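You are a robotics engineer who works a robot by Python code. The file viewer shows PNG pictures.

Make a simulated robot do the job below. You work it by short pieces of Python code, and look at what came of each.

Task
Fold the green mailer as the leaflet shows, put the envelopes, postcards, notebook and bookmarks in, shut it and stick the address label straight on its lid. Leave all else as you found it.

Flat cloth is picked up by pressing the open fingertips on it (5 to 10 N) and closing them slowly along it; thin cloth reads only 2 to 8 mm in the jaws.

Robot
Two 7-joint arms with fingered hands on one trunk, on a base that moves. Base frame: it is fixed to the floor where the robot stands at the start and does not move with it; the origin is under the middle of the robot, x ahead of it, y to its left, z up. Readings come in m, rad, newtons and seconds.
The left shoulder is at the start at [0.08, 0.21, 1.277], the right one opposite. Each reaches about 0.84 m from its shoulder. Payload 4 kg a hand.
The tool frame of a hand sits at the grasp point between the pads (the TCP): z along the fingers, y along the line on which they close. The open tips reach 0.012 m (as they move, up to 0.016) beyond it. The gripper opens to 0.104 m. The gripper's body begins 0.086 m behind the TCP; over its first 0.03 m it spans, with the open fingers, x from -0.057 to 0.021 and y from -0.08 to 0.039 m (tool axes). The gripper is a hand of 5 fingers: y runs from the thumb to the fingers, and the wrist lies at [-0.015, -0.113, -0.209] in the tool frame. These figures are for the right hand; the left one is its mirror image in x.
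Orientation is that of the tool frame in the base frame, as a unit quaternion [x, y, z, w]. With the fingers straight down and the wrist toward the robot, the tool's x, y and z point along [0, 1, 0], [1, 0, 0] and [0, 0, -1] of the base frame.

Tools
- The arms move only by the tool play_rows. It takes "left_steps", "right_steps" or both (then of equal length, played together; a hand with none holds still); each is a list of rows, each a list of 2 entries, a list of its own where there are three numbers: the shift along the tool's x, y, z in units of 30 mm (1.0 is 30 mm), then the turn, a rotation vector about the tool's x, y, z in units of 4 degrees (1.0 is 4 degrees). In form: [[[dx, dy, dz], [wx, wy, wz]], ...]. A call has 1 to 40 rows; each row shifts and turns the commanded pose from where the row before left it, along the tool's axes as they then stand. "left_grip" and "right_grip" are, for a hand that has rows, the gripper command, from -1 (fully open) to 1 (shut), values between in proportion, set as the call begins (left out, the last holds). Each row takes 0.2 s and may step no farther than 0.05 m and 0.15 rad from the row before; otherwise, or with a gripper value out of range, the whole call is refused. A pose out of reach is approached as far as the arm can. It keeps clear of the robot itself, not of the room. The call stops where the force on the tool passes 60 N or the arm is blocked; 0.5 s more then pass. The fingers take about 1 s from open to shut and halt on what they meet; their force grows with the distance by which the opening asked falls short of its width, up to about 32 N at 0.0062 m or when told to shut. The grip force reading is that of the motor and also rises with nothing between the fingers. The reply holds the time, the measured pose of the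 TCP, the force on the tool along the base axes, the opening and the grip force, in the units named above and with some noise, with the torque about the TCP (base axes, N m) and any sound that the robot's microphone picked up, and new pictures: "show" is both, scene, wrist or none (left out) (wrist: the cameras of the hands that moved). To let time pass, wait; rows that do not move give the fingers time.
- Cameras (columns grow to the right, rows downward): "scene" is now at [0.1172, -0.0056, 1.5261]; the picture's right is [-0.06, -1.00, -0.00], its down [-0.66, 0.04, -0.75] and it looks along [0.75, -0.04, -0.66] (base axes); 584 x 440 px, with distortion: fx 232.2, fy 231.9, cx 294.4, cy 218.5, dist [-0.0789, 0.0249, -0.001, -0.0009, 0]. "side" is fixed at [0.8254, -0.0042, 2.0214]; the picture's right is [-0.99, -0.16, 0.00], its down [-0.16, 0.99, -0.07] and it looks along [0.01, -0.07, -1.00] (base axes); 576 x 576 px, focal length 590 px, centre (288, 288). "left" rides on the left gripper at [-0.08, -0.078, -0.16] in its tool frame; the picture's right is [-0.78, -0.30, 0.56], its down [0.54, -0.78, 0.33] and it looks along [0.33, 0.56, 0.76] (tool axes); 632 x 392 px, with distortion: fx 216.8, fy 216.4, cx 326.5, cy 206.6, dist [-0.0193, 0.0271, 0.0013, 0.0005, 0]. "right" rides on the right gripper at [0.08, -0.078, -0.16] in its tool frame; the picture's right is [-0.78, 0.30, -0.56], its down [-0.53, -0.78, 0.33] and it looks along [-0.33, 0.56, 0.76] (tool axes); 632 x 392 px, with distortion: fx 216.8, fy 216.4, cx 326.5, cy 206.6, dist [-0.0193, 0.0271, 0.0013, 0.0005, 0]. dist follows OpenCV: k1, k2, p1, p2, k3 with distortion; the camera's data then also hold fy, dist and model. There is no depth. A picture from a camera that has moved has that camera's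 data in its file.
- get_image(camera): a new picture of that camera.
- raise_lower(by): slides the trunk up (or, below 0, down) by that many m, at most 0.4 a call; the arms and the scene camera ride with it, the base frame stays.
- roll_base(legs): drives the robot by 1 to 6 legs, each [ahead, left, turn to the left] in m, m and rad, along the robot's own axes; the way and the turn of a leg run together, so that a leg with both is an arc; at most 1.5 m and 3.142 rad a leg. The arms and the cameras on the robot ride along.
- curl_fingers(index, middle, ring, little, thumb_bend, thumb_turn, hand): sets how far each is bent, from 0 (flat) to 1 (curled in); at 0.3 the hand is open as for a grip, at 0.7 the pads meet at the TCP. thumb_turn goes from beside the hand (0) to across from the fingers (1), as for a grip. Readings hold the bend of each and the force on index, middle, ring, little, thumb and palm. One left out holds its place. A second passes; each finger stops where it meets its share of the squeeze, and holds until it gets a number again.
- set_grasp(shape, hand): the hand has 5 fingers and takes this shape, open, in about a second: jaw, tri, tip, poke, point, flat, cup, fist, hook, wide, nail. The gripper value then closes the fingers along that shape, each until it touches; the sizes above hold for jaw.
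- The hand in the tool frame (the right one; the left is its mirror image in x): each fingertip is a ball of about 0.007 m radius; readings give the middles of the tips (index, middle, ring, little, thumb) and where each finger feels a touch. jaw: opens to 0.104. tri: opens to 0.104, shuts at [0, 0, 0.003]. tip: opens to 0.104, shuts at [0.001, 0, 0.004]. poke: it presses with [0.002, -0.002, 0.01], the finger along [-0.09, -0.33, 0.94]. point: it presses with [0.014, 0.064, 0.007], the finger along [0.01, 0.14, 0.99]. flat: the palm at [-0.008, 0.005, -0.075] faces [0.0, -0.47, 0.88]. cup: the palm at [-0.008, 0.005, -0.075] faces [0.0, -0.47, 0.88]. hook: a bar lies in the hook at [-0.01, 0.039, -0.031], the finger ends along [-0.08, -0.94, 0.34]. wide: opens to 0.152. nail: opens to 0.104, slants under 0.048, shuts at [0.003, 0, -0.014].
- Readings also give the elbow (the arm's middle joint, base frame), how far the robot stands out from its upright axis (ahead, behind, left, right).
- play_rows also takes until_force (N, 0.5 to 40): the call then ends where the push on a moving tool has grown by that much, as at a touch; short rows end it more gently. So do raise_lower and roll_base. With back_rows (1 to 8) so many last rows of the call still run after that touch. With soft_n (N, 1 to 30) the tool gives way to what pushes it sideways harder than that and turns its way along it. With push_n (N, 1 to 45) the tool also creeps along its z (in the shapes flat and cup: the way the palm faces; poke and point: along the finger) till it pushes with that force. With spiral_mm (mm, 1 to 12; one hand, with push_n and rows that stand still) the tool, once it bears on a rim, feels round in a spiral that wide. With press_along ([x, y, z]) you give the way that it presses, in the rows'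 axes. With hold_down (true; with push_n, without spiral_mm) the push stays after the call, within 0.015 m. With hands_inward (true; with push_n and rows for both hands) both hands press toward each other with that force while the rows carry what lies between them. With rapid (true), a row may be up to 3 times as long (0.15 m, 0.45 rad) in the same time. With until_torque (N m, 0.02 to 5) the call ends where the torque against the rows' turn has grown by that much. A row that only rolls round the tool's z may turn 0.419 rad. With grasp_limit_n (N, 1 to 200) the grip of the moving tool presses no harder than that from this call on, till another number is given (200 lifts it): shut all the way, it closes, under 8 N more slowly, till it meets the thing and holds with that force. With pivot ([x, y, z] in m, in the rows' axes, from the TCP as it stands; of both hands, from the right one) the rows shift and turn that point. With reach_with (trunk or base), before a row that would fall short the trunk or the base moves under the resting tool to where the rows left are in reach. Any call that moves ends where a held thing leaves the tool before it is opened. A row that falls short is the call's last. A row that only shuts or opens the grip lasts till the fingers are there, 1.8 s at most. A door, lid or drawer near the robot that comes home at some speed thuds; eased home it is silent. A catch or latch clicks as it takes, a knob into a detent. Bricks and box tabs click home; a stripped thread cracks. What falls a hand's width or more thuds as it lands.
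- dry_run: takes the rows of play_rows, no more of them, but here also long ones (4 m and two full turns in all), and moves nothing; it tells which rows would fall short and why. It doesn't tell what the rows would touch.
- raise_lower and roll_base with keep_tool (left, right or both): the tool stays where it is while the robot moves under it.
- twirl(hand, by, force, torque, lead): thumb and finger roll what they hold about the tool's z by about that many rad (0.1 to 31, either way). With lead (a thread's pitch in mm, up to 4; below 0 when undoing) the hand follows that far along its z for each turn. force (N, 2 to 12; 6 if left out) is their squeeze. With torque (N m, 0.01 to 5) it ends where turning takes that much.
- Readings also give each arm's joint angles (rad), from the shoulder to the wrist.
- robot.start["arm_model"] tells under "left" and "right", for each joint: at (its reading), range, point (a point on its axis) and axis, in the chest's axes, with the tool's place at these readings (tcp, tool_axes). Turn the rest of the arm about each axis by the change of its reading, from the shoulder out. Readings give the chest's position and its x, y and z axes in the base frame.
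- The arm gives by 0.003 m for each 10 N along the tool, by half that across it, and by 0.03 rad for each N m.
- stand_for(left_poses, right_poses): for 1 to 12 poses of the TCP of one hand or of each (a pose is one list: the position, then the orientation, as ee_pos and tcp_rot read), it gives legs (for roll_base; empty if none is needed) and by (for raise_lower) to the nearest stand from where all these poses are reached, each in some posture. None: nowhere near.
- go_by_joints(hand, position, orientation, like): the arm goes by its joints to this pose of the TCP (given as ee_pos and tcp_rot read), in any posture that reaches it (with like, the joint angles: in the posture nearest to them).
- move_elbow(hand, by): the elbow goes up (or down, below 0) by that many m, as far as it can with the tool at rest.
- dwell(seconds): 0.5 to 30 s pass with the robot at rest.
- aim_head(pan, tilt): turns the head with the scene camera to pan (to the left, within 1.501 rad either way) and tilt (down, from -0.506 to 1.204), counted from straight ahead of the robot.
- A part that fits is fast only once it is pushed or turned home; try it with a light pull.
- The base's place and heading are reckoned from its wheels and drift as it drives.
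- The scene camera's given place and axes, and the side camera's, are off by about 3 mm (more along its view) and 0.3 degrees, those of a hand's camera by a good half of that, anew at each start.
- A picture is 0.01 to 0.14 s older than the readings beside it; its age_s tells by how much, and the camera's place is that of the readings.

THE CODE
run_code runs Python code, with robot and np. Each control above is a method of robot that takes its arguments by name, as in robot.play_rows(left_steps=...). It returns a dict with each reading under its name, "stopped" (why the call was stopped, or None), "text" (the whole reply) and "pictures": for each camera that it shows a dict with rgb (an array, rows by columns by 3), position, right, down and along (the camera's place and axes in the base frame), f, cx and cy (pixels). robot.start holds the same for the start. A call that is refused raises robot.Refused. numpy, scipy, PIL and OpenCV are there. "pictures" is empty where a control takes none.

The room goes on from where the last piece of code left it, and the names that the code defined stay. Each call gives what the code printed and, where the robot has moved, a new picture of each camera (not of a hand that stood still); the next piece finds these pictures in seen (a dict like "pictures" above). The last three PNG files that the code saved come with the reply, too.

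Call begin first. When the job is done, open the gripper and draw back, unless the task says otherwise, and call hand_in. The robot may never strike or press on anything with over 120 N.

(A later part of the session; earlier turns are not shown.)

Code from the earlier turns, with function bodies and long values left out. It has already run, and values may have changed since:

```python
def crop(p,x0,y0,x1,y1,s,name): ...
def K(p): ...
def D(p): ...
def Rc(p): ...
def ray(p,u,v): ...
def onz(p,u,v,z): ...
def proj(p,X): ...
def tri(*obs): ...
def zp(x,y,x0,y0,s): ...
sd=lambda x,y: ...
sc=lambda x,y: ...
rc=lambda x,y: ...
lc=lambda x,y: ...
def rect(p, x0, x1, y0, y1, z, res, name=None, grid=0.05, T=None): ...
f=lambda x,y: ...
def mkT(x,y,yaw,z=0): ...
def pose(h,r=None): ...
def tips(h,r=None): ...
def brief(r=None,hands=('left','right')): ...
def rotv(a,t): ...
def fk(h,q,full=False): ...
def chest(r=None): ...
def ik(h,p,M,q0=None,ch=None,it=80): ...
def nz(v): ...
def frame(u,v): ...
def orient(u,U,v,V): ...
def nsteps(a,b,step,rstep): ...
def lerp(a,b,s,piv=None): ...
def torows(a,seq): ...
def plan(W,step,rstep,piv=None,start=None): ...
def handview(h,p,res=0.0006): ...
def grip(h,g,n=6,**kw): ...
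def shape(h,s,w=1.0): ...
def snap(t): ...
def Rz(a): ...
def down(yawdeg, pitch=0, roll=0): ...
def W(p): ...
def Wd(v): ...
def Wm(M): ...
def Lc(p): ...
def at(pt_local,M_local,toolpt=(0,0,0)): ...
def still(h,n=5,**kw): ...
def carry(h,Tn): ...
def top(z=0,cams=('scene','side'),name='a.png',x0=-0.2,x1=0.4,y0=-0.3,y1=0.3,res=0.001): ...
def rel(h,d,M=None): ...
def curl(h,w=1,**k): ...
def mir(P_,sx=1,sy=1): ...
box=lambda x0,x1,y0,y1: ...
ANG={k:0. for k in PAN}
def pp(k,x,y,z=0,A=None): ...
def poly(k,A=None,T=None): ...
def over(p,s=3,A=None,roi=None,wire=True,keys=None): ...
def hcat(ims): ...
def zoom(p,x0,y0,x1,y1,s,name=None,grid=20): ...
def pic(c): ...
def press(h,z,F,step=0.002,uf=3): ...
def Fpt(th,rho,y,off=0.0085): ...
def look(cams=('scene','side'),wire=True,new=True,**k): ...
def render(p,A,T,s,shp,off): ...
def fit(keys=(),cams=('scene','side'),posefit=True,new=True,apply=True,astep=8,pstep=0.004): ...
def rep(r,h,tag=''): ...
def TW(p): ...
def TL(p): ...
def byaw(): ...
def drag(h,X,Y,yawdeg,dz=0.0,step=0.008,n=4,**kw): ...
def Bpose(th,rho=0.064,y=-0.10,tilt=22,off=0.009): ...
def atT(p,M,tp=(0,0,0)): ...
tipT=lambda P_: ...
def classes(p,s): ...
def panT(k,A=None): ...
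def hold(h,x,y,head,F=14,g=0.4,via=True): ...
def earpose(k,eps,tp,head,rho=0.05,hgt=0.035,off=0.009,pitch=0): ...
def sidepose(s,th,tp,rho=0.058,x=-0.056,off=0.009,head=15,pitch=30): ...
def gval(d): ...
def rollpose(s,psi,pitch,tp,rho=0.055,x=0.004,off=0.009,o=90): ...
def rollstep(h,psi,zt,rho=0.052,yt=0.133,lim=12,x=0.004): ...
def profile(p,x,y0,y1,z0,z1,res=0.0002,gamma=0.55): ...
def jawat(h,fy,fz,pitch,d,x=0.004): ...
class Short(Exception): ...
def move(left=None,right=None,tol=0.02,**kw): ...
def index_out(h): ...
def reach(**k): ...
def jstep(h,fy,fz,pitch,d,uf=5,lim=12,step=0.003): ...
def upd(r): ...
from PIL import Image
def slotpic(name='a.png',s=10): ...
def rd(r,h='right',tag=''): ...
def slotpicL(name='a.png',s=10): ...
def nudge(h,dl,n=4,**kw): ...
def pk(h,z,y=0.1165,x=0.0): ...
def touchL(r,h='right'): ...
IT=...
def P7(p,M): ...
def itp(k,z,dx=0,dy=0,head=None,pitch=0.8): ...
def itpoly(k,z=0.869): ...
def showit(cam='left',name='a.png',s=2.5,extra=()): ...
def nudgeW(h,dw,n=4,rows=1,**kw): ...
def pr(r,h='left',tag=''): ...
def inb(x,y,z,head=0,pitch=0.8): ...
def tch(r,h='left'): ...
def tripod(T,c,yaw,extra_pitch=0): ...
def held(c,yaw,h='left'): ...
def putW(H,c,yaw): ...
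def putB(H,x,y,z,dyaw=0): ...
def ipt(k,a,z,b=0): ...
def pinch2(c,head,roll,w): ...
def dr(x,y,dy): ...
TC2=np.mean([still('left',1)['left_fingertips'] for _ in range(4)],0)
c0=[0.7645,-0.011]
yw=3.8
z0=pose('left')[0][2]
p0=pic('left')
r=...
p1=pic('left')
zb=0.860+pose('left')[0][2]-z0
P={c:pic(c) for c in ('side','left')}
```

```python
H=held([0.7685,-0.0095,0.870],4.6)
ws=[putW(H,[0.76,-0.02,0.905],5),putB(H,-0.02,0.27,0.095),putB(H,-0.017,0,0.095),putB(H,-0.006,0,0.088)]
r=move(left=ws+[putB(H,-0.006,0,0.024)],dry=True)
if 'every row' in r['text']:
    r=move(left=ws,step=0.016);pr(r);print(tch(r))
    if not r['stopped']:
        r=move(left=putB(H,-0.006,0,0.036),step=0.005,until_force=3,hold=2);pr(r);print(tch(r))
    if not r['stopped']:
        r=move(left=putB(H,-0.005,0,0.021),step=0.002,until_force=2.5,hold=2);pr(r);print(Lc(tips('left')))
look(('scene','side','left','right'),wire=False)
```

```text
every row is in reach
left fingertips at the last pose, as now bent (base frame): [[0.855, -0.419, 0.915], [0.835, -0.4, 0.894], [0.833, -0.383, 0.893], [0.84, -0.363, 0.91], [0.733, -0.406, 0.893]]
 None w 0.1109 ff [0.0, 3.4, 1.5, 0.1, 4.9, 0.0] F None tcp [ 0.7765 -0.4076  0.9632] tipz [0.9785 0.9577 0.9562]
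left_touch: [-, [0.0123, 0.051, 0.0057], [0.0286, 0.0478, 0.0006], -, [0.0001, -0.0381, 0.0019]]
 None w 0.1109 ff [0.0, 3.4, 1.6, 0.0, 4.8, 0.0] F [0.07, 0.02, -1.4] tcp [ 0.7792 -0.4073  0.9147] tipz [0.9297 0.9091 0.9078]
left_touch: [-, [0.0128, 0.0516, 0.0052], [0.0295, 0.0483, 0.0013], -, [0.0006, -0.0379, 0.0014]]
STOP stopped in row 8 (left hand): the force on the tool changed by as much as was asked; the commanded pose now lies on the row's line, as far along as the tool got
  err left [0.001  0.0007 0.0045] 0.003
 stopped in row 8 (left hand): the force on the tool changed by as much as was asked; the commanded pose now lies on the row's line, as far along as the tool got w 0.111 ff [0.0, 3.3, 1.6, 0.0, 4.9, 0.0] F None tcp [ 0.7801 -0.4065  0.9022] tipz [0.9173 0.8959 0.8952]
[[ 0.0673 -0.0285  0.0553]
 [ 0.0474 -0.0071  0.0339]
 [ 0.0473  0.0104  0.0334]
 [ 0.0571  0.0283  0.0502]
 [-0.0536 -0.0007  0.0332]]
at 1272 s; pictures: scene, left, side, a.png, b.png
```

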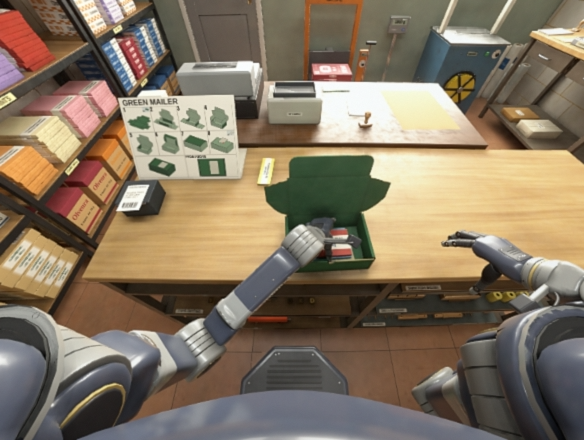

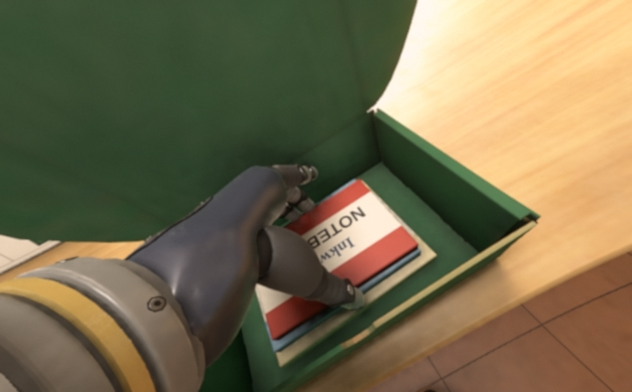

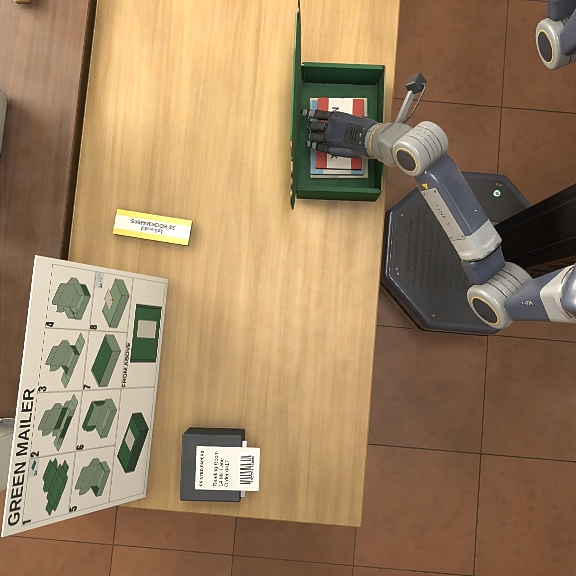

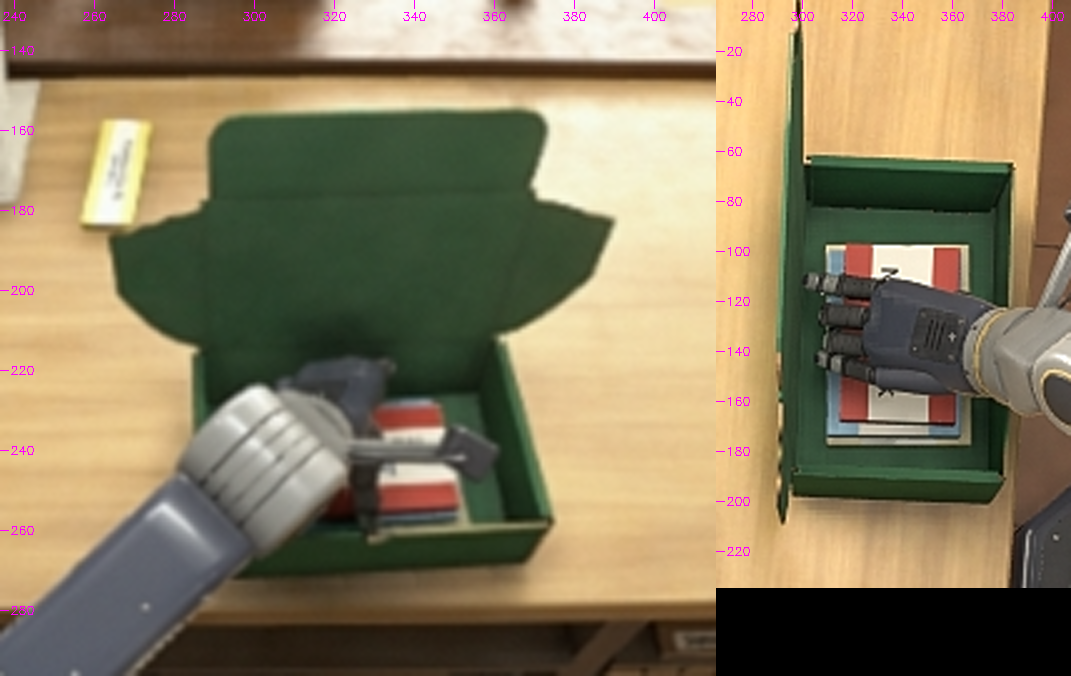

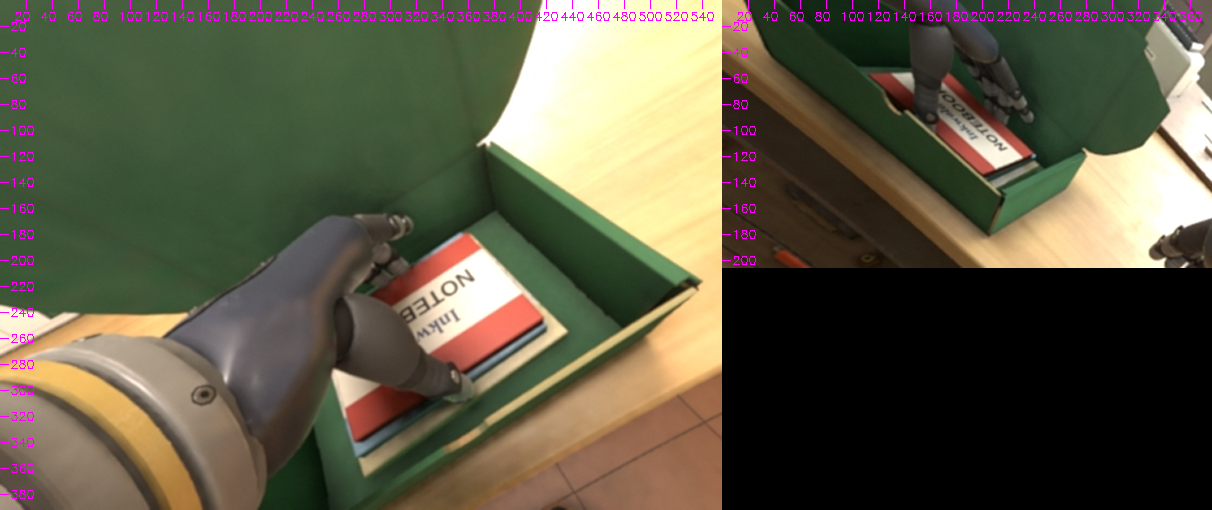

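```python
r=still('left',6,left_grip=1-2*0.103/0.152);pr(r)
r=move(left=putB(H,-0.006,0,0.05),step=0.005,hold=1);pr(r)
r=move(left=[putB(H,-0.006,0,0.11),putB(H,-0.03,0.28,0.12)],step=0.018)
IT.pop('note',None)
shape('left','tip',0.5);grip('left',gval(0.085),2)
r=upd(robot.raise_lower(by=-0.15,keep_tool='both'));print(r['stopped']);brief()
ws=[pinch2([0.86,-0.08,0.96],-55,20,0.05),pinch2(ipt('book',-0.055,0.92),-90,35,0.05),pinch2(ipt('book',-0.055,0.89),-90,35,0.05)]
r=move(left=ws+[pinch2(ipt('book',-0.055,0.867),-90,35,0.05),pinch2([0.95,-0.10,0.867],-80,35,0.05),pinch2([0.80,-0.08,0.867],-50,35,0.05),pinch2([0.78,-0.08,0.867],0,35,0.05)],dry=True)
if 'every row' in r['text']:
    r=move(left=ws,hold=3);print(tips('left'))
    p=showit()
```

```text
None w 0.101 ff [0.0, 0.3, 0.1, 0.0, 0.3, 0.0] F [0.08, 0.02, 0.21] tcp [ 0.78   -0.4065  0.902 ] tipz [0.9153 0.8971 0.895 ]
 None w 0.1014 ff [0.1, 0.0, 0.0, 0.0, 0.1, 0.0] F None tcp [ 0.7787 -0.4084  0.9263] tipz [0.9277 0.9215 0.9223]
None
t 1288.0 stopped: None base [0.3253, -0.3289, 0.07] chest z 1.1318
  left pos [0.7177, -0.1315, 0.9971] F [-0.4, 0.2, -0.8] ff [0.0, 0.0, 0.1, 0.0, 0.0, 0.0] w 0.0686 q [0.696, 0.773, -0.492, 2.238, 0.906, -2.014, 0.536]
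  right pos [0.6678, -0.6931, 1.0287] F [0.2, -0.8, 0.4] ff [0.0, 0.0, 0.0, 0.1, 0.0, 0.0] w 0.0958 q [1.531, 0.897, -0.389, 2.1, 1.477, -2.012, -0.197]
every row is in reach
left fingertips at the last pose, as now bent (base frame): [[0.823, -0.078, 0.868], [0.775, -0.101, 0.913], [0.771, -0.092, 0.929], [0.769, -0.086, 0.94], [0.739, -0.08, 0.866]]
[[ 1.0658 -0.206   0.89  ]
 [ 1.0428 -0.1589  0.9355]
 [ 1.0517 -0.1553  0.9514]
 [ 1.0571 -0.1526  0.9627]
 [ 1.0644 -0.1237  0.8873]]
at 1294 s; pictures: scene, left, side, a.png
```

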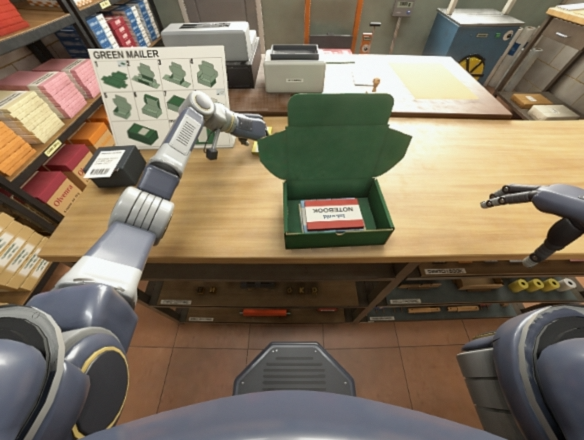

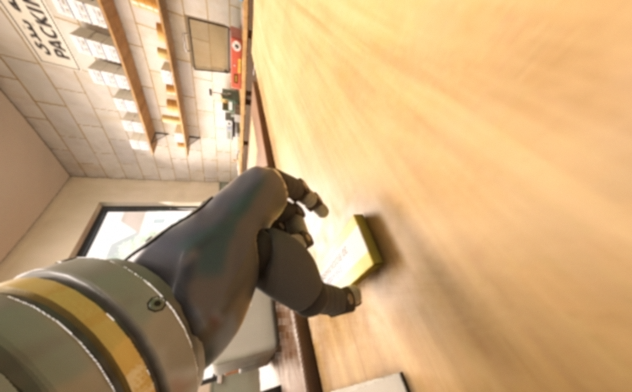

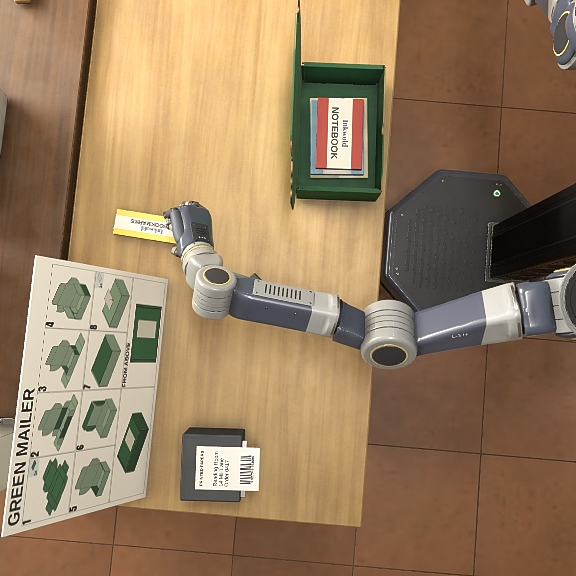

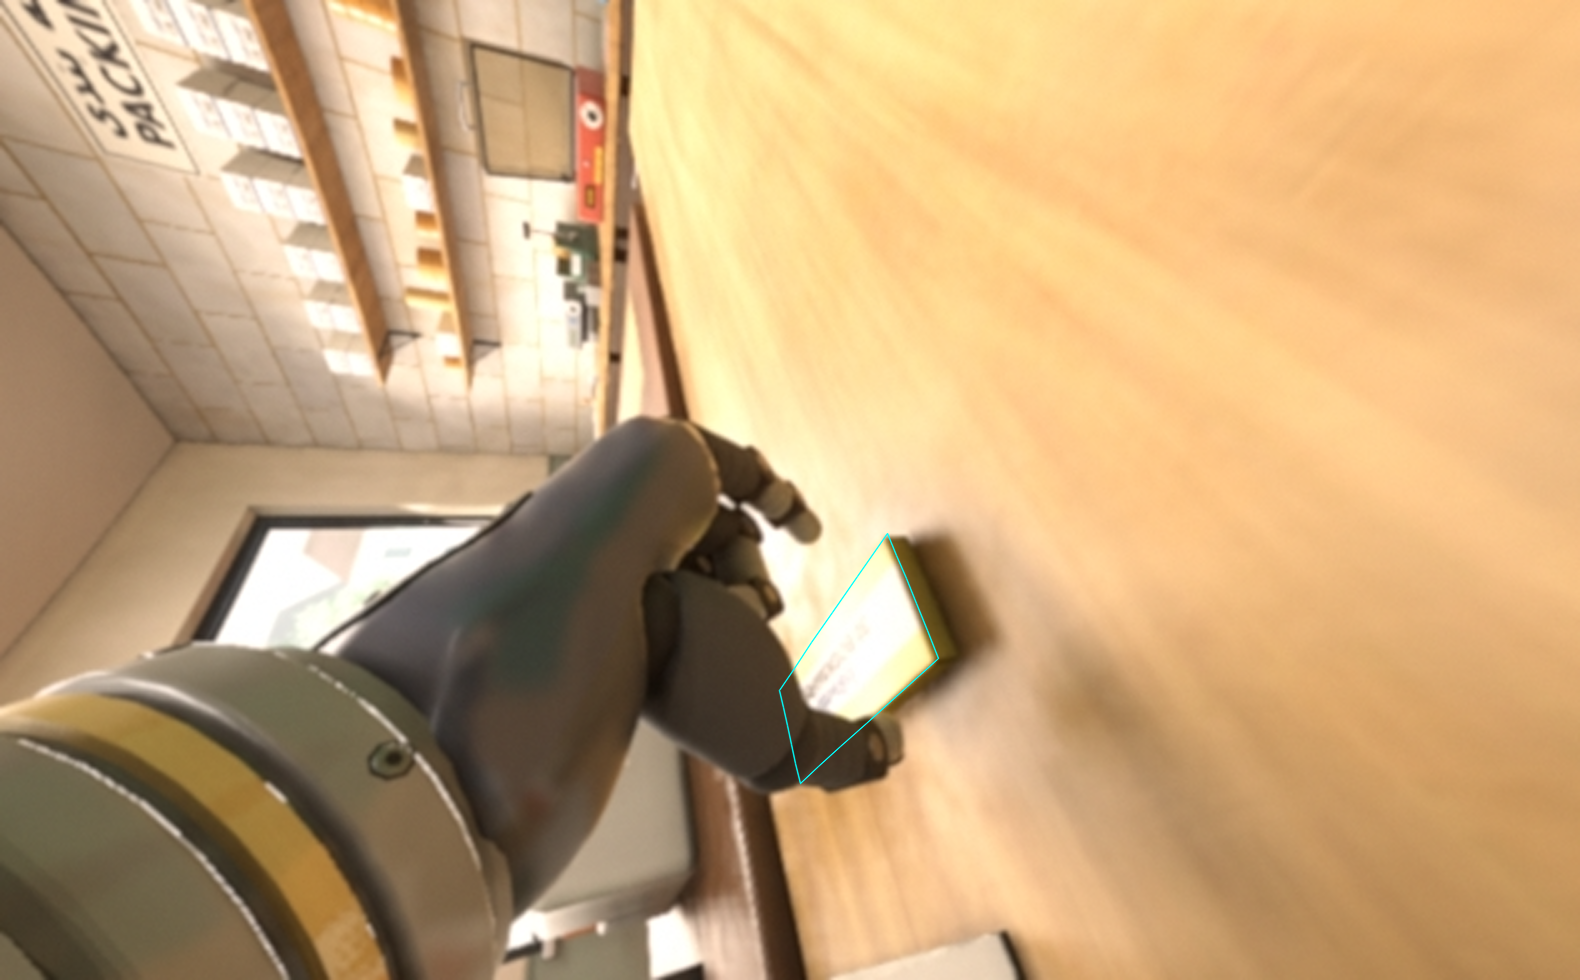

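```python
c=ipt('book',-0.055,0.866)
r=move(left=pinch2(c+[0,0,0.009],-90,35,0.05),step=0.005,hold=2)
r=move(left=pinch2(c,-90,35,0.05),step=0.002,until_force=2.5,hold=2);pr(r)
r=nudgeW('left',[0,0,0.001],n=12,left_grip=1.0,grasp_limit_n=6);pr(r);print(tch(r))
p,M=pose('left');tp_=np.array(r['left_fingertips'])[[0,4]].mean(0);cz=(p+M@tp_)[2]+0.0005
if r['left_finger forces'][0]>2:
    r=move(left=[dr(0.98,-0.15,0),dr(0.90,-0.09,5),dr(0.82,-0.04,20)],piv={'left':tp_},step=0.012,hold=1);pr(r)
    if not r['stopped']:
        r=move(left=[dr(0.80,-0.03,55),dr(0.785,-0.03,94)],piv={'left':tp_},step=0.012,rstep=0.08,hold=2);pr(r)
    r=still('left',5,left_grip=gval(0.085))
    r=move(left=rel('left',[0,0,0.05]))
    r=move(left=(np.array([0.785,0.02,0.95]),down(0,0)))
    shape('left','jaw',0.5);r=grip('left',gval(0.08),5)
    r=upd(robot.raise_lower(by=0.15,keep_tool='both'));brief()
P={c:pic(c) for c in ('side','left')}
Image.fromarray(hcat([rect(P[c],0.68,0.90,-0.10,0.14,0.869,0.0004,grid=0.02) for c in P])).save('b.png')
```

```text
STOP stopped in row 6 (left hand): the force on the tool changed by as much as was asked; the commanded pose now lies on the row's line, as far along as the tool got
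  err left [-0.0011  0.0018  0.0035] 0.003
 stopped in row 6 (left hand): the force on the tool changed by as much as was asked; the commanded pose now lies on the row's line, as far along as the tool got w 0.0687 ff [0.0, 0.0, 0.0, 0.0, 0.4, 0.1] F None tcp [ 1.0616 -0.1621  0.8728] tipz [0.8706 0.9164 0.8683]
 None w 0.0457 ff [5.4, 0.0, 0.0, 0.0, 5.4, 0.0] F [-0.15, -0.09, 0.07] tcp [ 1.0623 -0.1599  0.8728] tipz [0.8704 0.926  0.8692]
left_touch: [[0.0, 0.0242, 0.0043], -, -, -, [0.0004, -0.0255, 0.0025]]
 None w 0.0454 ff [5.4, 0.0, 0.1, 0.0, 5.8, 0.1] F None tcp [ 0.8172 -0.0425  0.8742] tipz [0.8719 0.9276 0.8705]
 None w 0.0436 ff [6.1, 0.0, 0.0, 0.0, 7.7, 0.0] F [-0.32, 1.3, 2.25] tcp [ 0.7882 -0.033   0.8724] tipz [0.8708 0.9256 0.8701]
t 1324.2 stopped: None base [0.3253, -0.3289, 0.07] chest z 1.2769
  left pos [0.7866, 0.0214, 0.9479] F [-0.3, -0.4, 0.0] ff [0.1, 0.1, 0.1, 0.0, 0.0, 0.0] w 0.0644 q [0.752, 0.337, -0.393, 1.798, 0.374, -1.494, -0.316]
  right pos [0.6681, -0.6932, 1.0282] F [0.6, -0.4, 1.0] ff [0.0, 0.0, 0.1, 0.0, 0.0, 0.0] w 0.0958 q [1.693, 0.316, -0.583, 2.121, 1.065, -1.899, -0.766]
at 1324 s; pictures: scene, left, side, b.png
```

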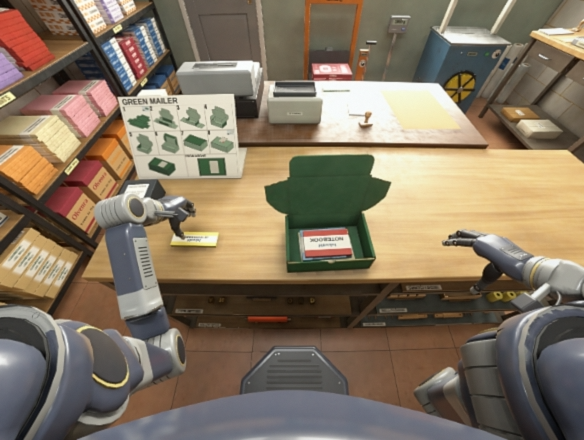

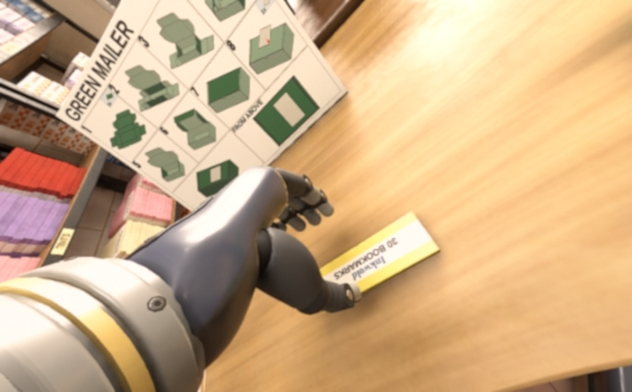

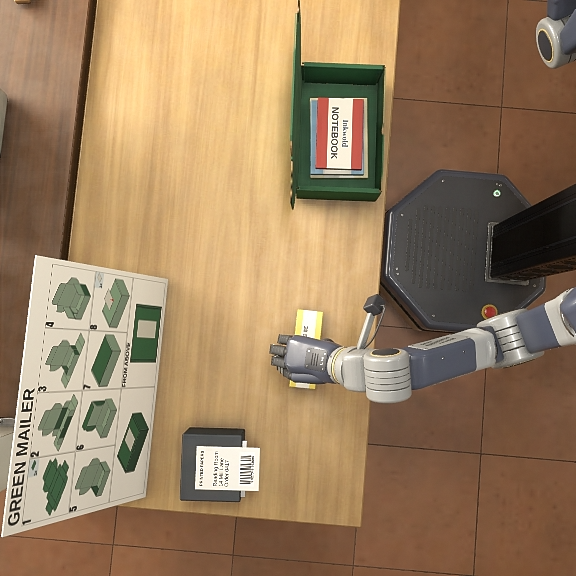

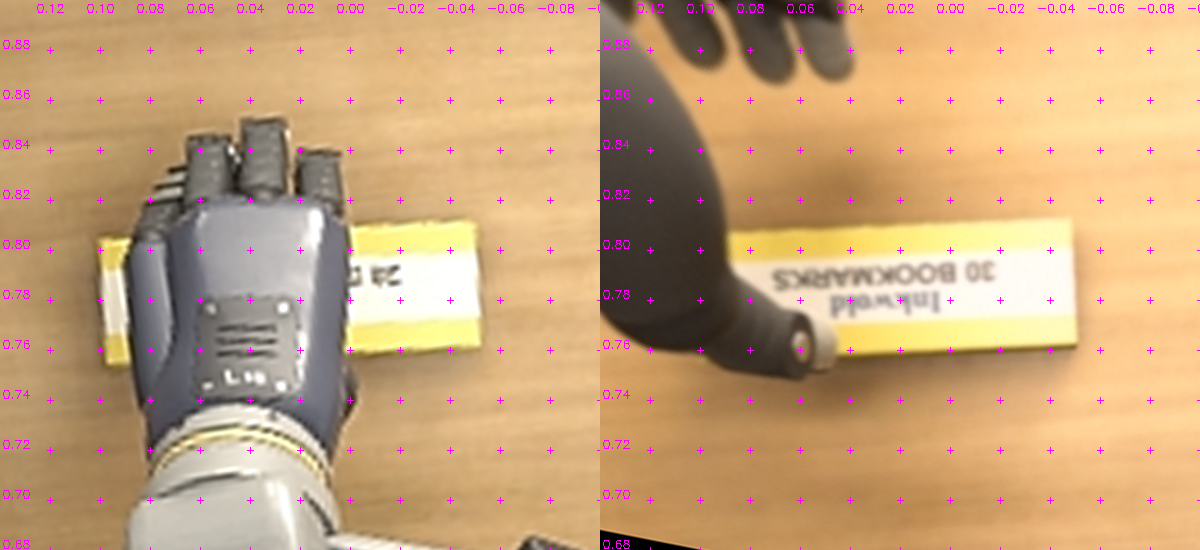

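```python
IT['book']=(0.7845,0.025,2.6,0.05)
r=move(left=itp('book',0.884),step=0.012,hold=3)
r=move(left=itp('book',0.869),step=0.002,until_force=2.5,hold=2);pr(r)
r=nudgeW('left',[0,0,0.0005],n=10,left_grip=1.0,grasp_limit_n=7);pr(r);print(tch(r),r['left_fingertips'])
z0=pose('left')[0][2]
r=nudgeW('left',[0,0,0.013],n=3,rows=3);pr(r);print(tch(r))
p0=pic('left')
if not r['stopped']:
    r=still('left',12);pr(r,tag=str(r['t']));print(tch(r))
p1=pic('left');zb=0.860+pose('left')[0][2]-z0
Image.fromarray(hcat([zoom(p0,250,120,500,380,3),zoom(p1,250,120,500,380,3)])).save('a.png')
P={c:pic(c) for c in ('side','left')}
Image.fromarray(hcat([rect(P[c],0.68,0.90,-0.10,0.14,zb+0.010,0.0004,grid=0.02) for c in P])).save('b.png');print(zb,tips('left'))
```

```text
STOP stopped in row 9 (left hand): the force on the tool changed by as much as was asked; the commanded pose now lies on the row's line, as far along as the tool got
  err left [-0.0015  0.0009  0.0032] 0.006
 stopped in row 9 (left hand): the force on the tool changed by as much as was asked; the commanded pose now lies on the row's line, as far along as the tool got w 0.0631 ff [0.0, 0.0, 0.0, 0.1, 0.2, 0.0] F None tcp [0.7831 0.0229 0.8722] tipz [0.8683 0.8682 0.8687]
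 None w 0.0452 ff [3.5, 1.5, 1.4, 0.0, 6.6, 0.0] F [0.0, 0.18, -0.12] tcp [0.7848 0.0224 0.8715] tipz [0.8688 0.8681 0.8677]
left_touch: [[-0.0055, 0.0229, 0.0041], [0.0108, 0.0222, 0.0047], [0.027, 0.0233, 0.0031], -, [0.0009, -0.0266, 0.0025]] [[-0.0065, 0.0285, 0.0033], [0.0114, 0.0286, 0.004], [0.0263, 0.0277, 0.0], [0.0432, 0.0429, -0.0132], [0.0014, -0.0314, 0.0031]]
 None w 0.0446 ff [4.0, 2.0, 0.7, 0.0, 6.6, 0.0] F [0.1, 0.28, -0.37] tcp [0.7856 0.0229 0.8847] tipz [0.8807 0.8813 0.8809]
left_touch: [[-0.0058, 0.0245, 0.0039], [0.0112, 0.0234, 0.0037], [0.0269, 0.0233, 0.0039], -, [0.0007, -0.0257, 0.003]]
1337.9 None w 0.0446 ff [3.7, 2.4, 0.8, 0.1, 6.7, 0.0] F [0.09, -0.11, -0.53] tcp [0.7855 0.0227 0.8849] tipz [0.8809 0.8815 0.8811]
left_touch: [[-0.0064, 0.0243, 0.0035], [0.0109, 0.0244, 0.0042], [0.028, 0.0231, 0.0042], -, [-0.0001, -0.0254, 0.003]]
0.8733999999999998 [[0.8143 0.0185 0.8809]
 [0.8136 0.0355 0.8815]
 [0.8115 0.0514 0.885 ]
 [0.8259 0.068  0.899 ]
 [0.7541 0.0225 0.8811]]
at 1339 s; pictures: scene, left, side, a.png, b.png
```

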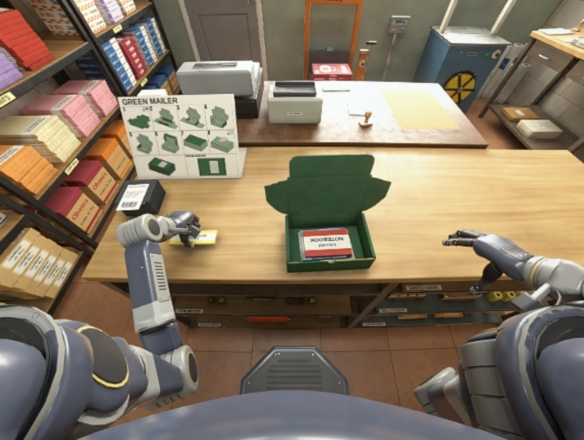

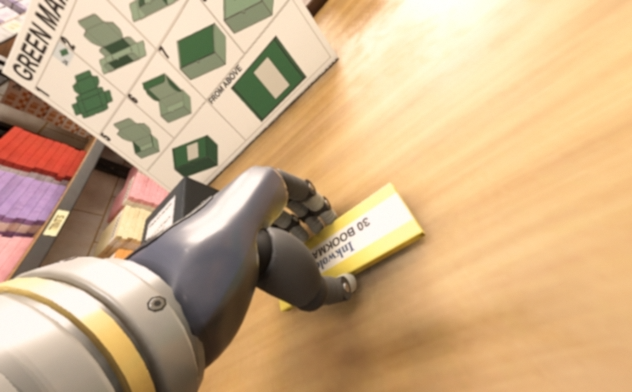

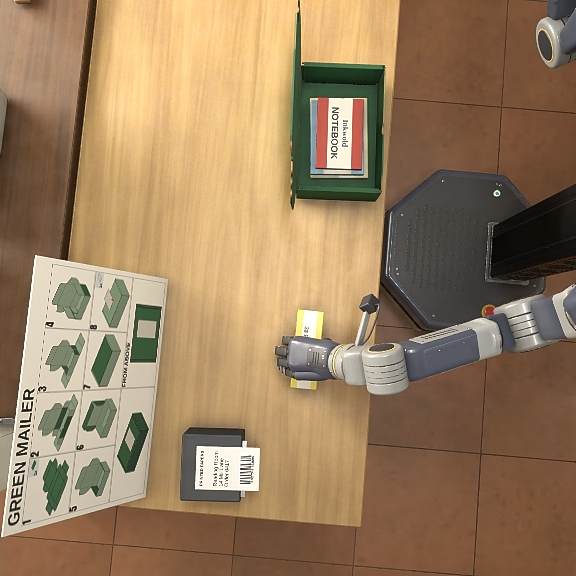

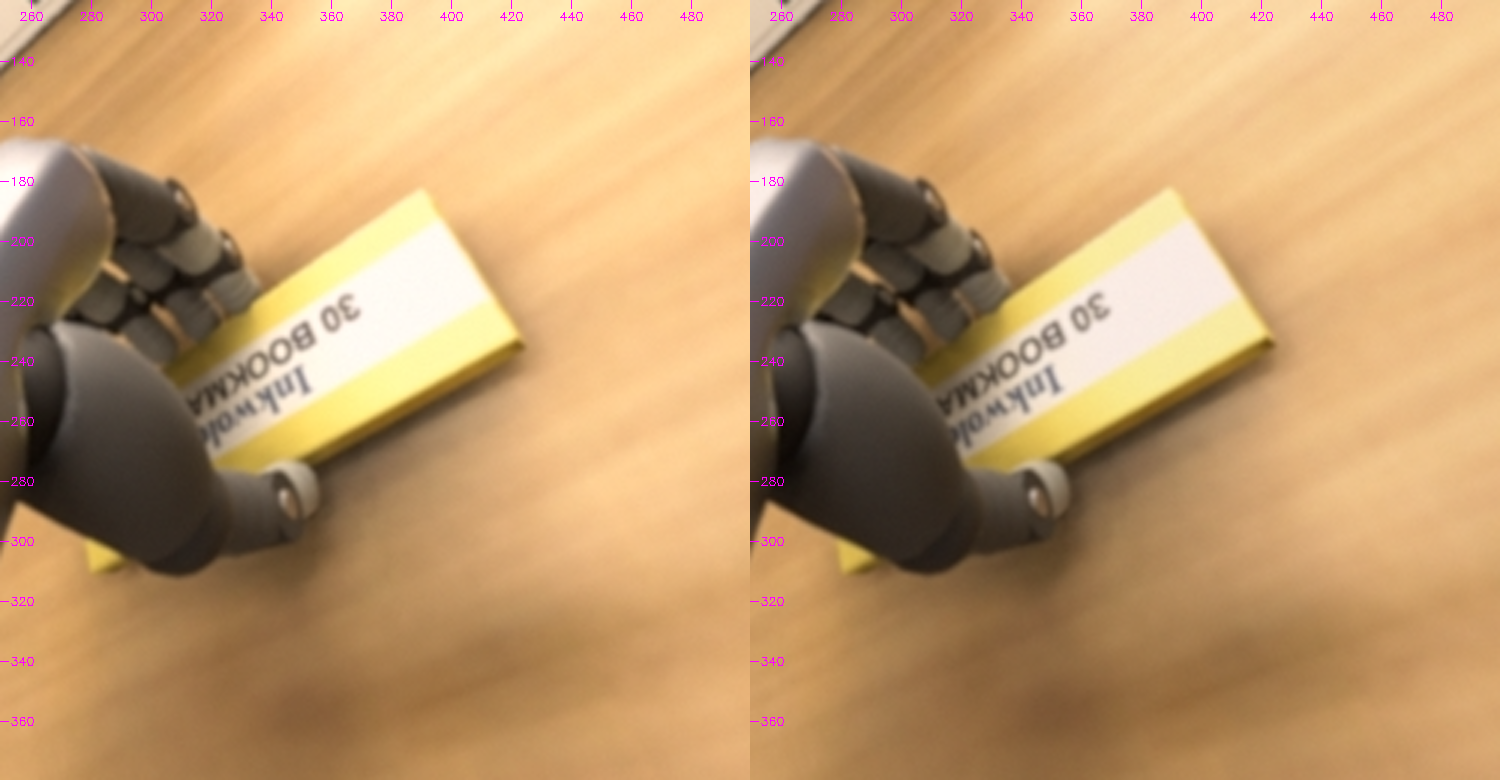

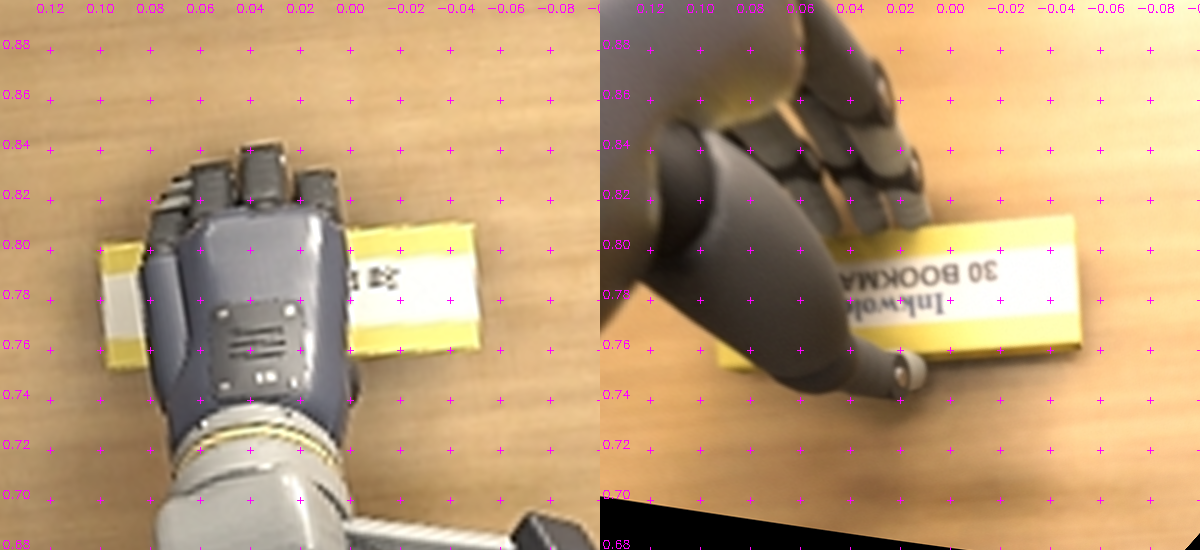

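```python
H=held([0.784,0.025,0.8735],3.2)
ws=[putW(H,[0.775,0.01,0.905],4),putB(H,-0.02,0.27,0.095),putB(H,-0.01,0,0.095),putB(H,0.002,0,0.088)]
r=move(left=ws+[putB(H,0.002,0,0.036)],dry=True)
if 'every row' in r['text']:
    r=move(left=ws,step=0.016);pr(r);print(tch(r))
    if not r['stopped']:
        r=move(left=putB(H,0.002,0,0.046),step=0.005,until_force=3,hold=2);pr(r);print(tch(r))
    if not r['stopped']:
        r=move(left=putB(H,0.002,0,0.031),step=0.002,until_force=2.5,hold=2);pr(r);print(Lc(tips('left')))
        r=still('left',6,left_grip=gval(0.08));pr(r)
        r=move(left=putB(H,0.0,0,0.06),step=0.006)
        r=move(left=[putB(H,-0.01,0,0.11),putB(H,-0.05,0.28,0.13)],step=0.018)
fit(('lid',),posefit=True,astep=2,pstep=0.002)
look(('scene','side','left','right'),wire=True)
```

```text
every row is in reach
left fingertips at the last pose, as now bent (base frame): [[0.82, -0.401, 0.907], [0.818, -0.385, 0.907], [0.814, -0.37, 0.911], [0.828, -0.352, 0.924], [0.759, -0.404, 0.907]]
 None w 0.0441 ff [3.5, 2.2, 0.7, 0.0, 6.3, 0.0] F None tcp [ 0.7909 -0.4008  0.9611] tipz [0.957  0.9577 0.9574]
left_touch: [[-0.0062, 0.0237, 0.0036], [0.011, 0.0235, 0.0043], [0.0275, 0.023, 0.005], -, [0.001, -0.0261, 0.0031]]
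 None w 0.0444 ff [4.1, 2.6, 0.3, 0.1, 6.7, 0.1] F [0.33, 0.41, -0.67] tcp [ 0.7943 -0.4016  0.9189] tipz [0.9148 0.9155 0.9152]
left_touch: [[-0.0061, 0.0243, 0.0042], [0.0106, 0.0242, 0.0033], [0.0272, 0.0242, 0.0054], -, [0.0015, -0.0269, 0.0035]]
STOP stopped in row 7 (left hand): the force on the tool changed by as much as was asked; the commanded pose now lies on the row's line, as far along as the tool got
  err left [-0.      0.0002  0.0066] 0.007
 stopped in row 7 (left hand): the force on the tool changed by as much as was asked; the commanded pose now lies on the row's line, as far along as the tool got w 0.0455 ff [3.7, 2.9, 0.6, 0.0, 6.9, 0.0] F None tcp [ 0.7932 -0.3993  0.911 ] tipz [0.9073 0.9091 0.9076]
[[ 0.0315 -0.0082  0.0453]
 [ 0.0311  0.0081  0.0471]
 [ 0.0322  0.0257  0.05  ]
 [ 0.046   0.0409  0.0633]
 [-0.0286 -0.0021  0.0456]]
 None w 0.0643 ff [0.0, 0.1, 0.0, 0.0, 0.1, 0.1] F [0.02, 0.03, -0.07] tcp [ 0.7931 -0.3993  0.9113] tipz [0.9084 0.9093 0.9071]
fit d [0. 0.] yaw 7.21 {'lid': -1.8} cost 56091
at 1362 s; pictures: scene, left, side, a.png, b.png
```

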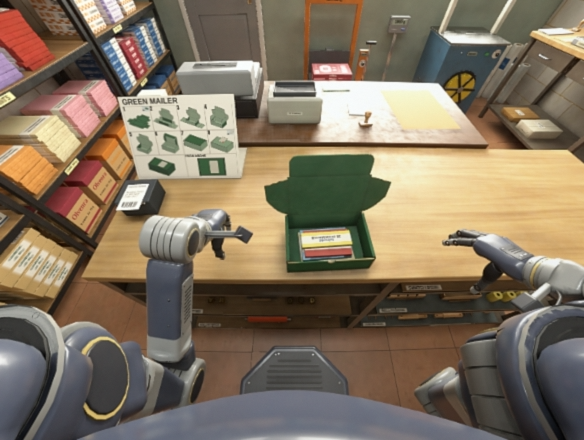

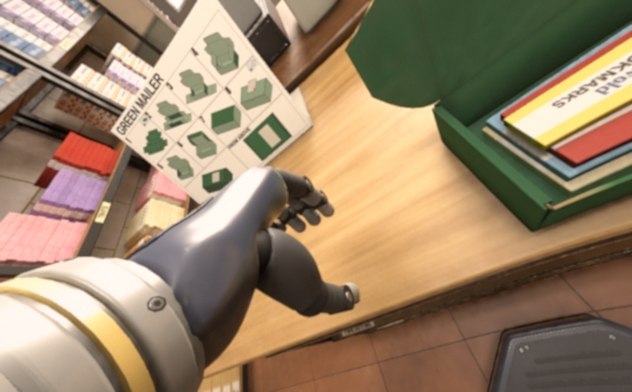

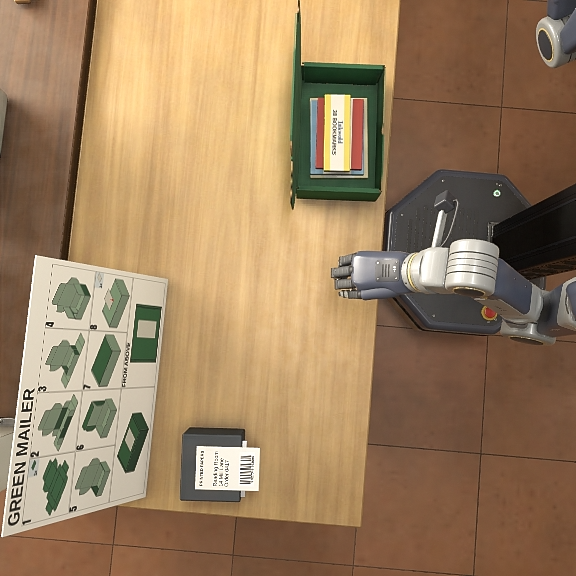

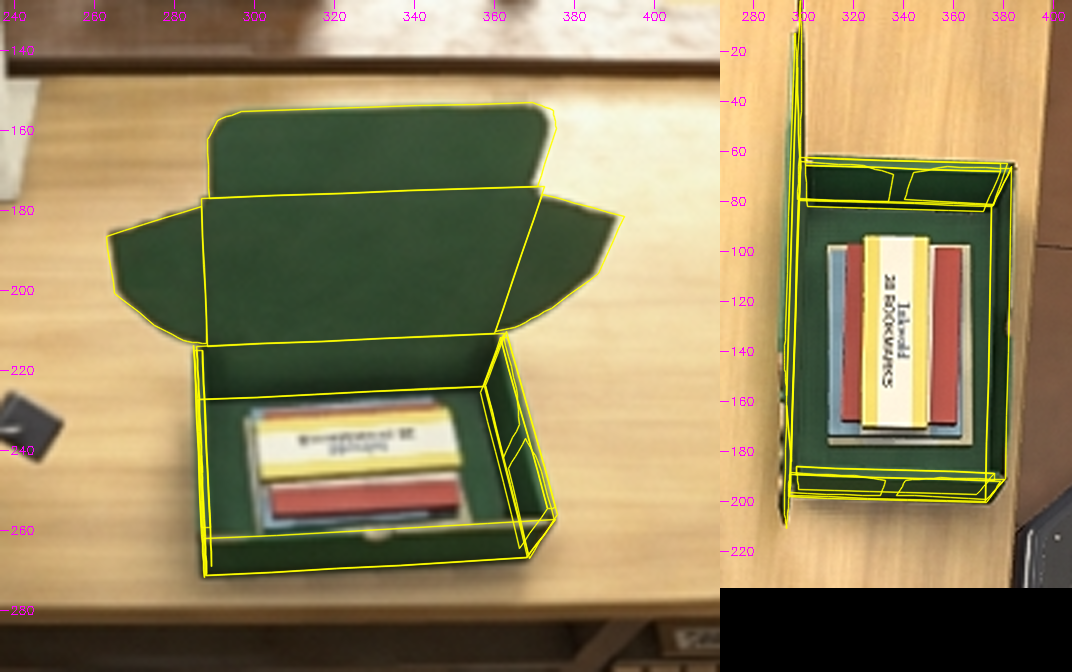

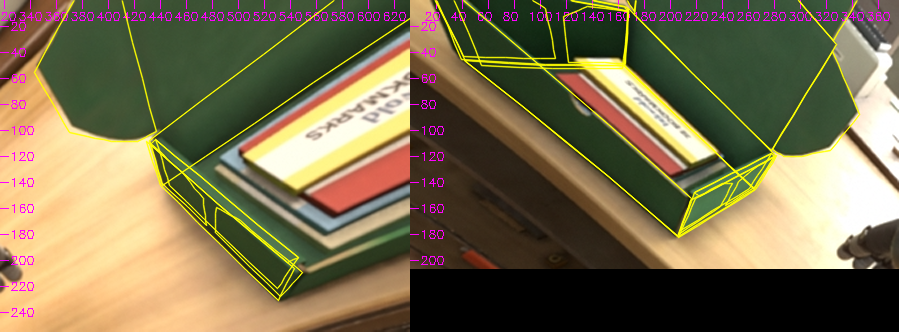

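```python
r=move(left=at([-0.07,0.33,0.15],down(-20,10)))
r=upd(robot.roll_base(legs=[[-0.08,-0.095,0.0]]));brief()
IL=index_out('left')
fit(('lid','tuck','wL','wR'),posefit=True,astep=2,pstep=0.002)
def wingpt(s,phi,hd=30,z=0.147,over=None):
    # fingertip centre (box frame) that holds the wing at angle phi
    sy=1 if s=='L' else -1;ph=np.radians(phi);hx=0.078-np.sin(np.radians(ANG['lid']))*(z-0.074)
    rad=np.array([-np.sin(ph),np.cos(ph)]);nrm=np.array([np.cos(ph),np.sin(ph)]);Hh=np.array([hx,0.112])
    if phi<=90-hd:
        a=np.radians(hd);u=np.array([np.cos(a),-np.sin(a)]);n=np.array([np.sin(a),np.cos(a)])
        ov=np.interp(phi,[0,90-hd],[0.028,0.010]) if over is None else over
        q=Hh+0.064*rad+0.008*n+ov*u
    else:
        q=Hh+np.interp(phi,[90-hd,90,130],[0.054,0.052,0.051])*rad+0.008*nrm
    return np.array([q[0],sy*q[1],z])
def wingpose(s,phi,tp,hd=30,pitch=12,d=(0,0,0),**k):
    sy=1 if s=='L' else -1
    return at(wingpt(s,phi,hd,**k)+np.array(d)*[1,sy,1],down(-sy*hd,pitch),tp)
wl=[wingpose('L',0,IL,d=(0,0.025,0))]+[wingpose('L',f,IL) for f in (0,20,40,60,80,100,115,128)]
for f in (0,20,40,60,80,100,115,128): print(f,wingpt('L',f))
r=move(left=wl,piv={'left':IL},dry=True)
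r=move(right=[at([-0.03,-0.05,0.14],down(70)),at([0.0,0.0,0.062],down(70))],dry=True)
look(('scene','side'))
```

```text
t 1367.2 stopped: None base [0.2482, -0.4308, 0.068] chest z 1.2774
  left pos [0.6031, -0.1825, 1.0114] F [0.4, -0.6, 0.0] ff [0.0, 0.0, 0.1, 0.0, 0.1, 0.1] w 0.0643 q [0.723, -0.066, -0.276, 2.386, 0.503, -1.644, -0.524]
  right pos [0.5925, -0.7959, 1.0279] F [-1.0, 0.1, -0.5] ff [0.1, 0.1, 0.0, 0.0, 0.0, 0.2] w 0.0958 q [1.689, 0.321, -0.581, 2.121, 1.066, -1.899, -0.759]
[[-0.0119, 0.0959, -0.0252], [0.0093, -0.0062, -0.0575], [0.0245, -0.0106, -0.0629], [0.0376, -0.0099, -0.0672], [-0.0185, 0.0309, -0.0268]]
fit d [-0.0001 -0.001 ] yaw 7.07 {'lid': -1.8, 'tuck': -2.0, 'wL': 0.0, 'wR': -0.5} cost 52895
0 [0.1085 0.1689 0.147 ]
20 [0.0814 0.1681 0.147 ]
40 [0.0569 0.16   0.147 ]
60 [0.0375 0.1459 0.147 ]
80 [0.0298 0.129  0.147 ]
100 [0.0279 0.1109 0.147 ]
115 [0.0303 0.0975 0.147 ]
128 [0.0351 0.0869 0.147 ]
every row is in reach
left fingertips at the last pose, as now bent (base frame): [[0.814, -0.309, 1.009], [0.723, -0.247, 1.019], [0.725, -0.232, 1.024], [0.729, -0.22, 1.028], [0.752, -0.29, 0.997]]
every row is in reach
right fingertips at the last pose, as now bent (base frame): [[0.797, -0.339, 0.922], [0.813, -0.343, 0.921], [0.829, -0.345, 0.925], [0.844, -0.353, 0.943], [0.776, -0.455, 0.923]]
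at 1378 s; pictures: scene, right, left, side, a.png
```

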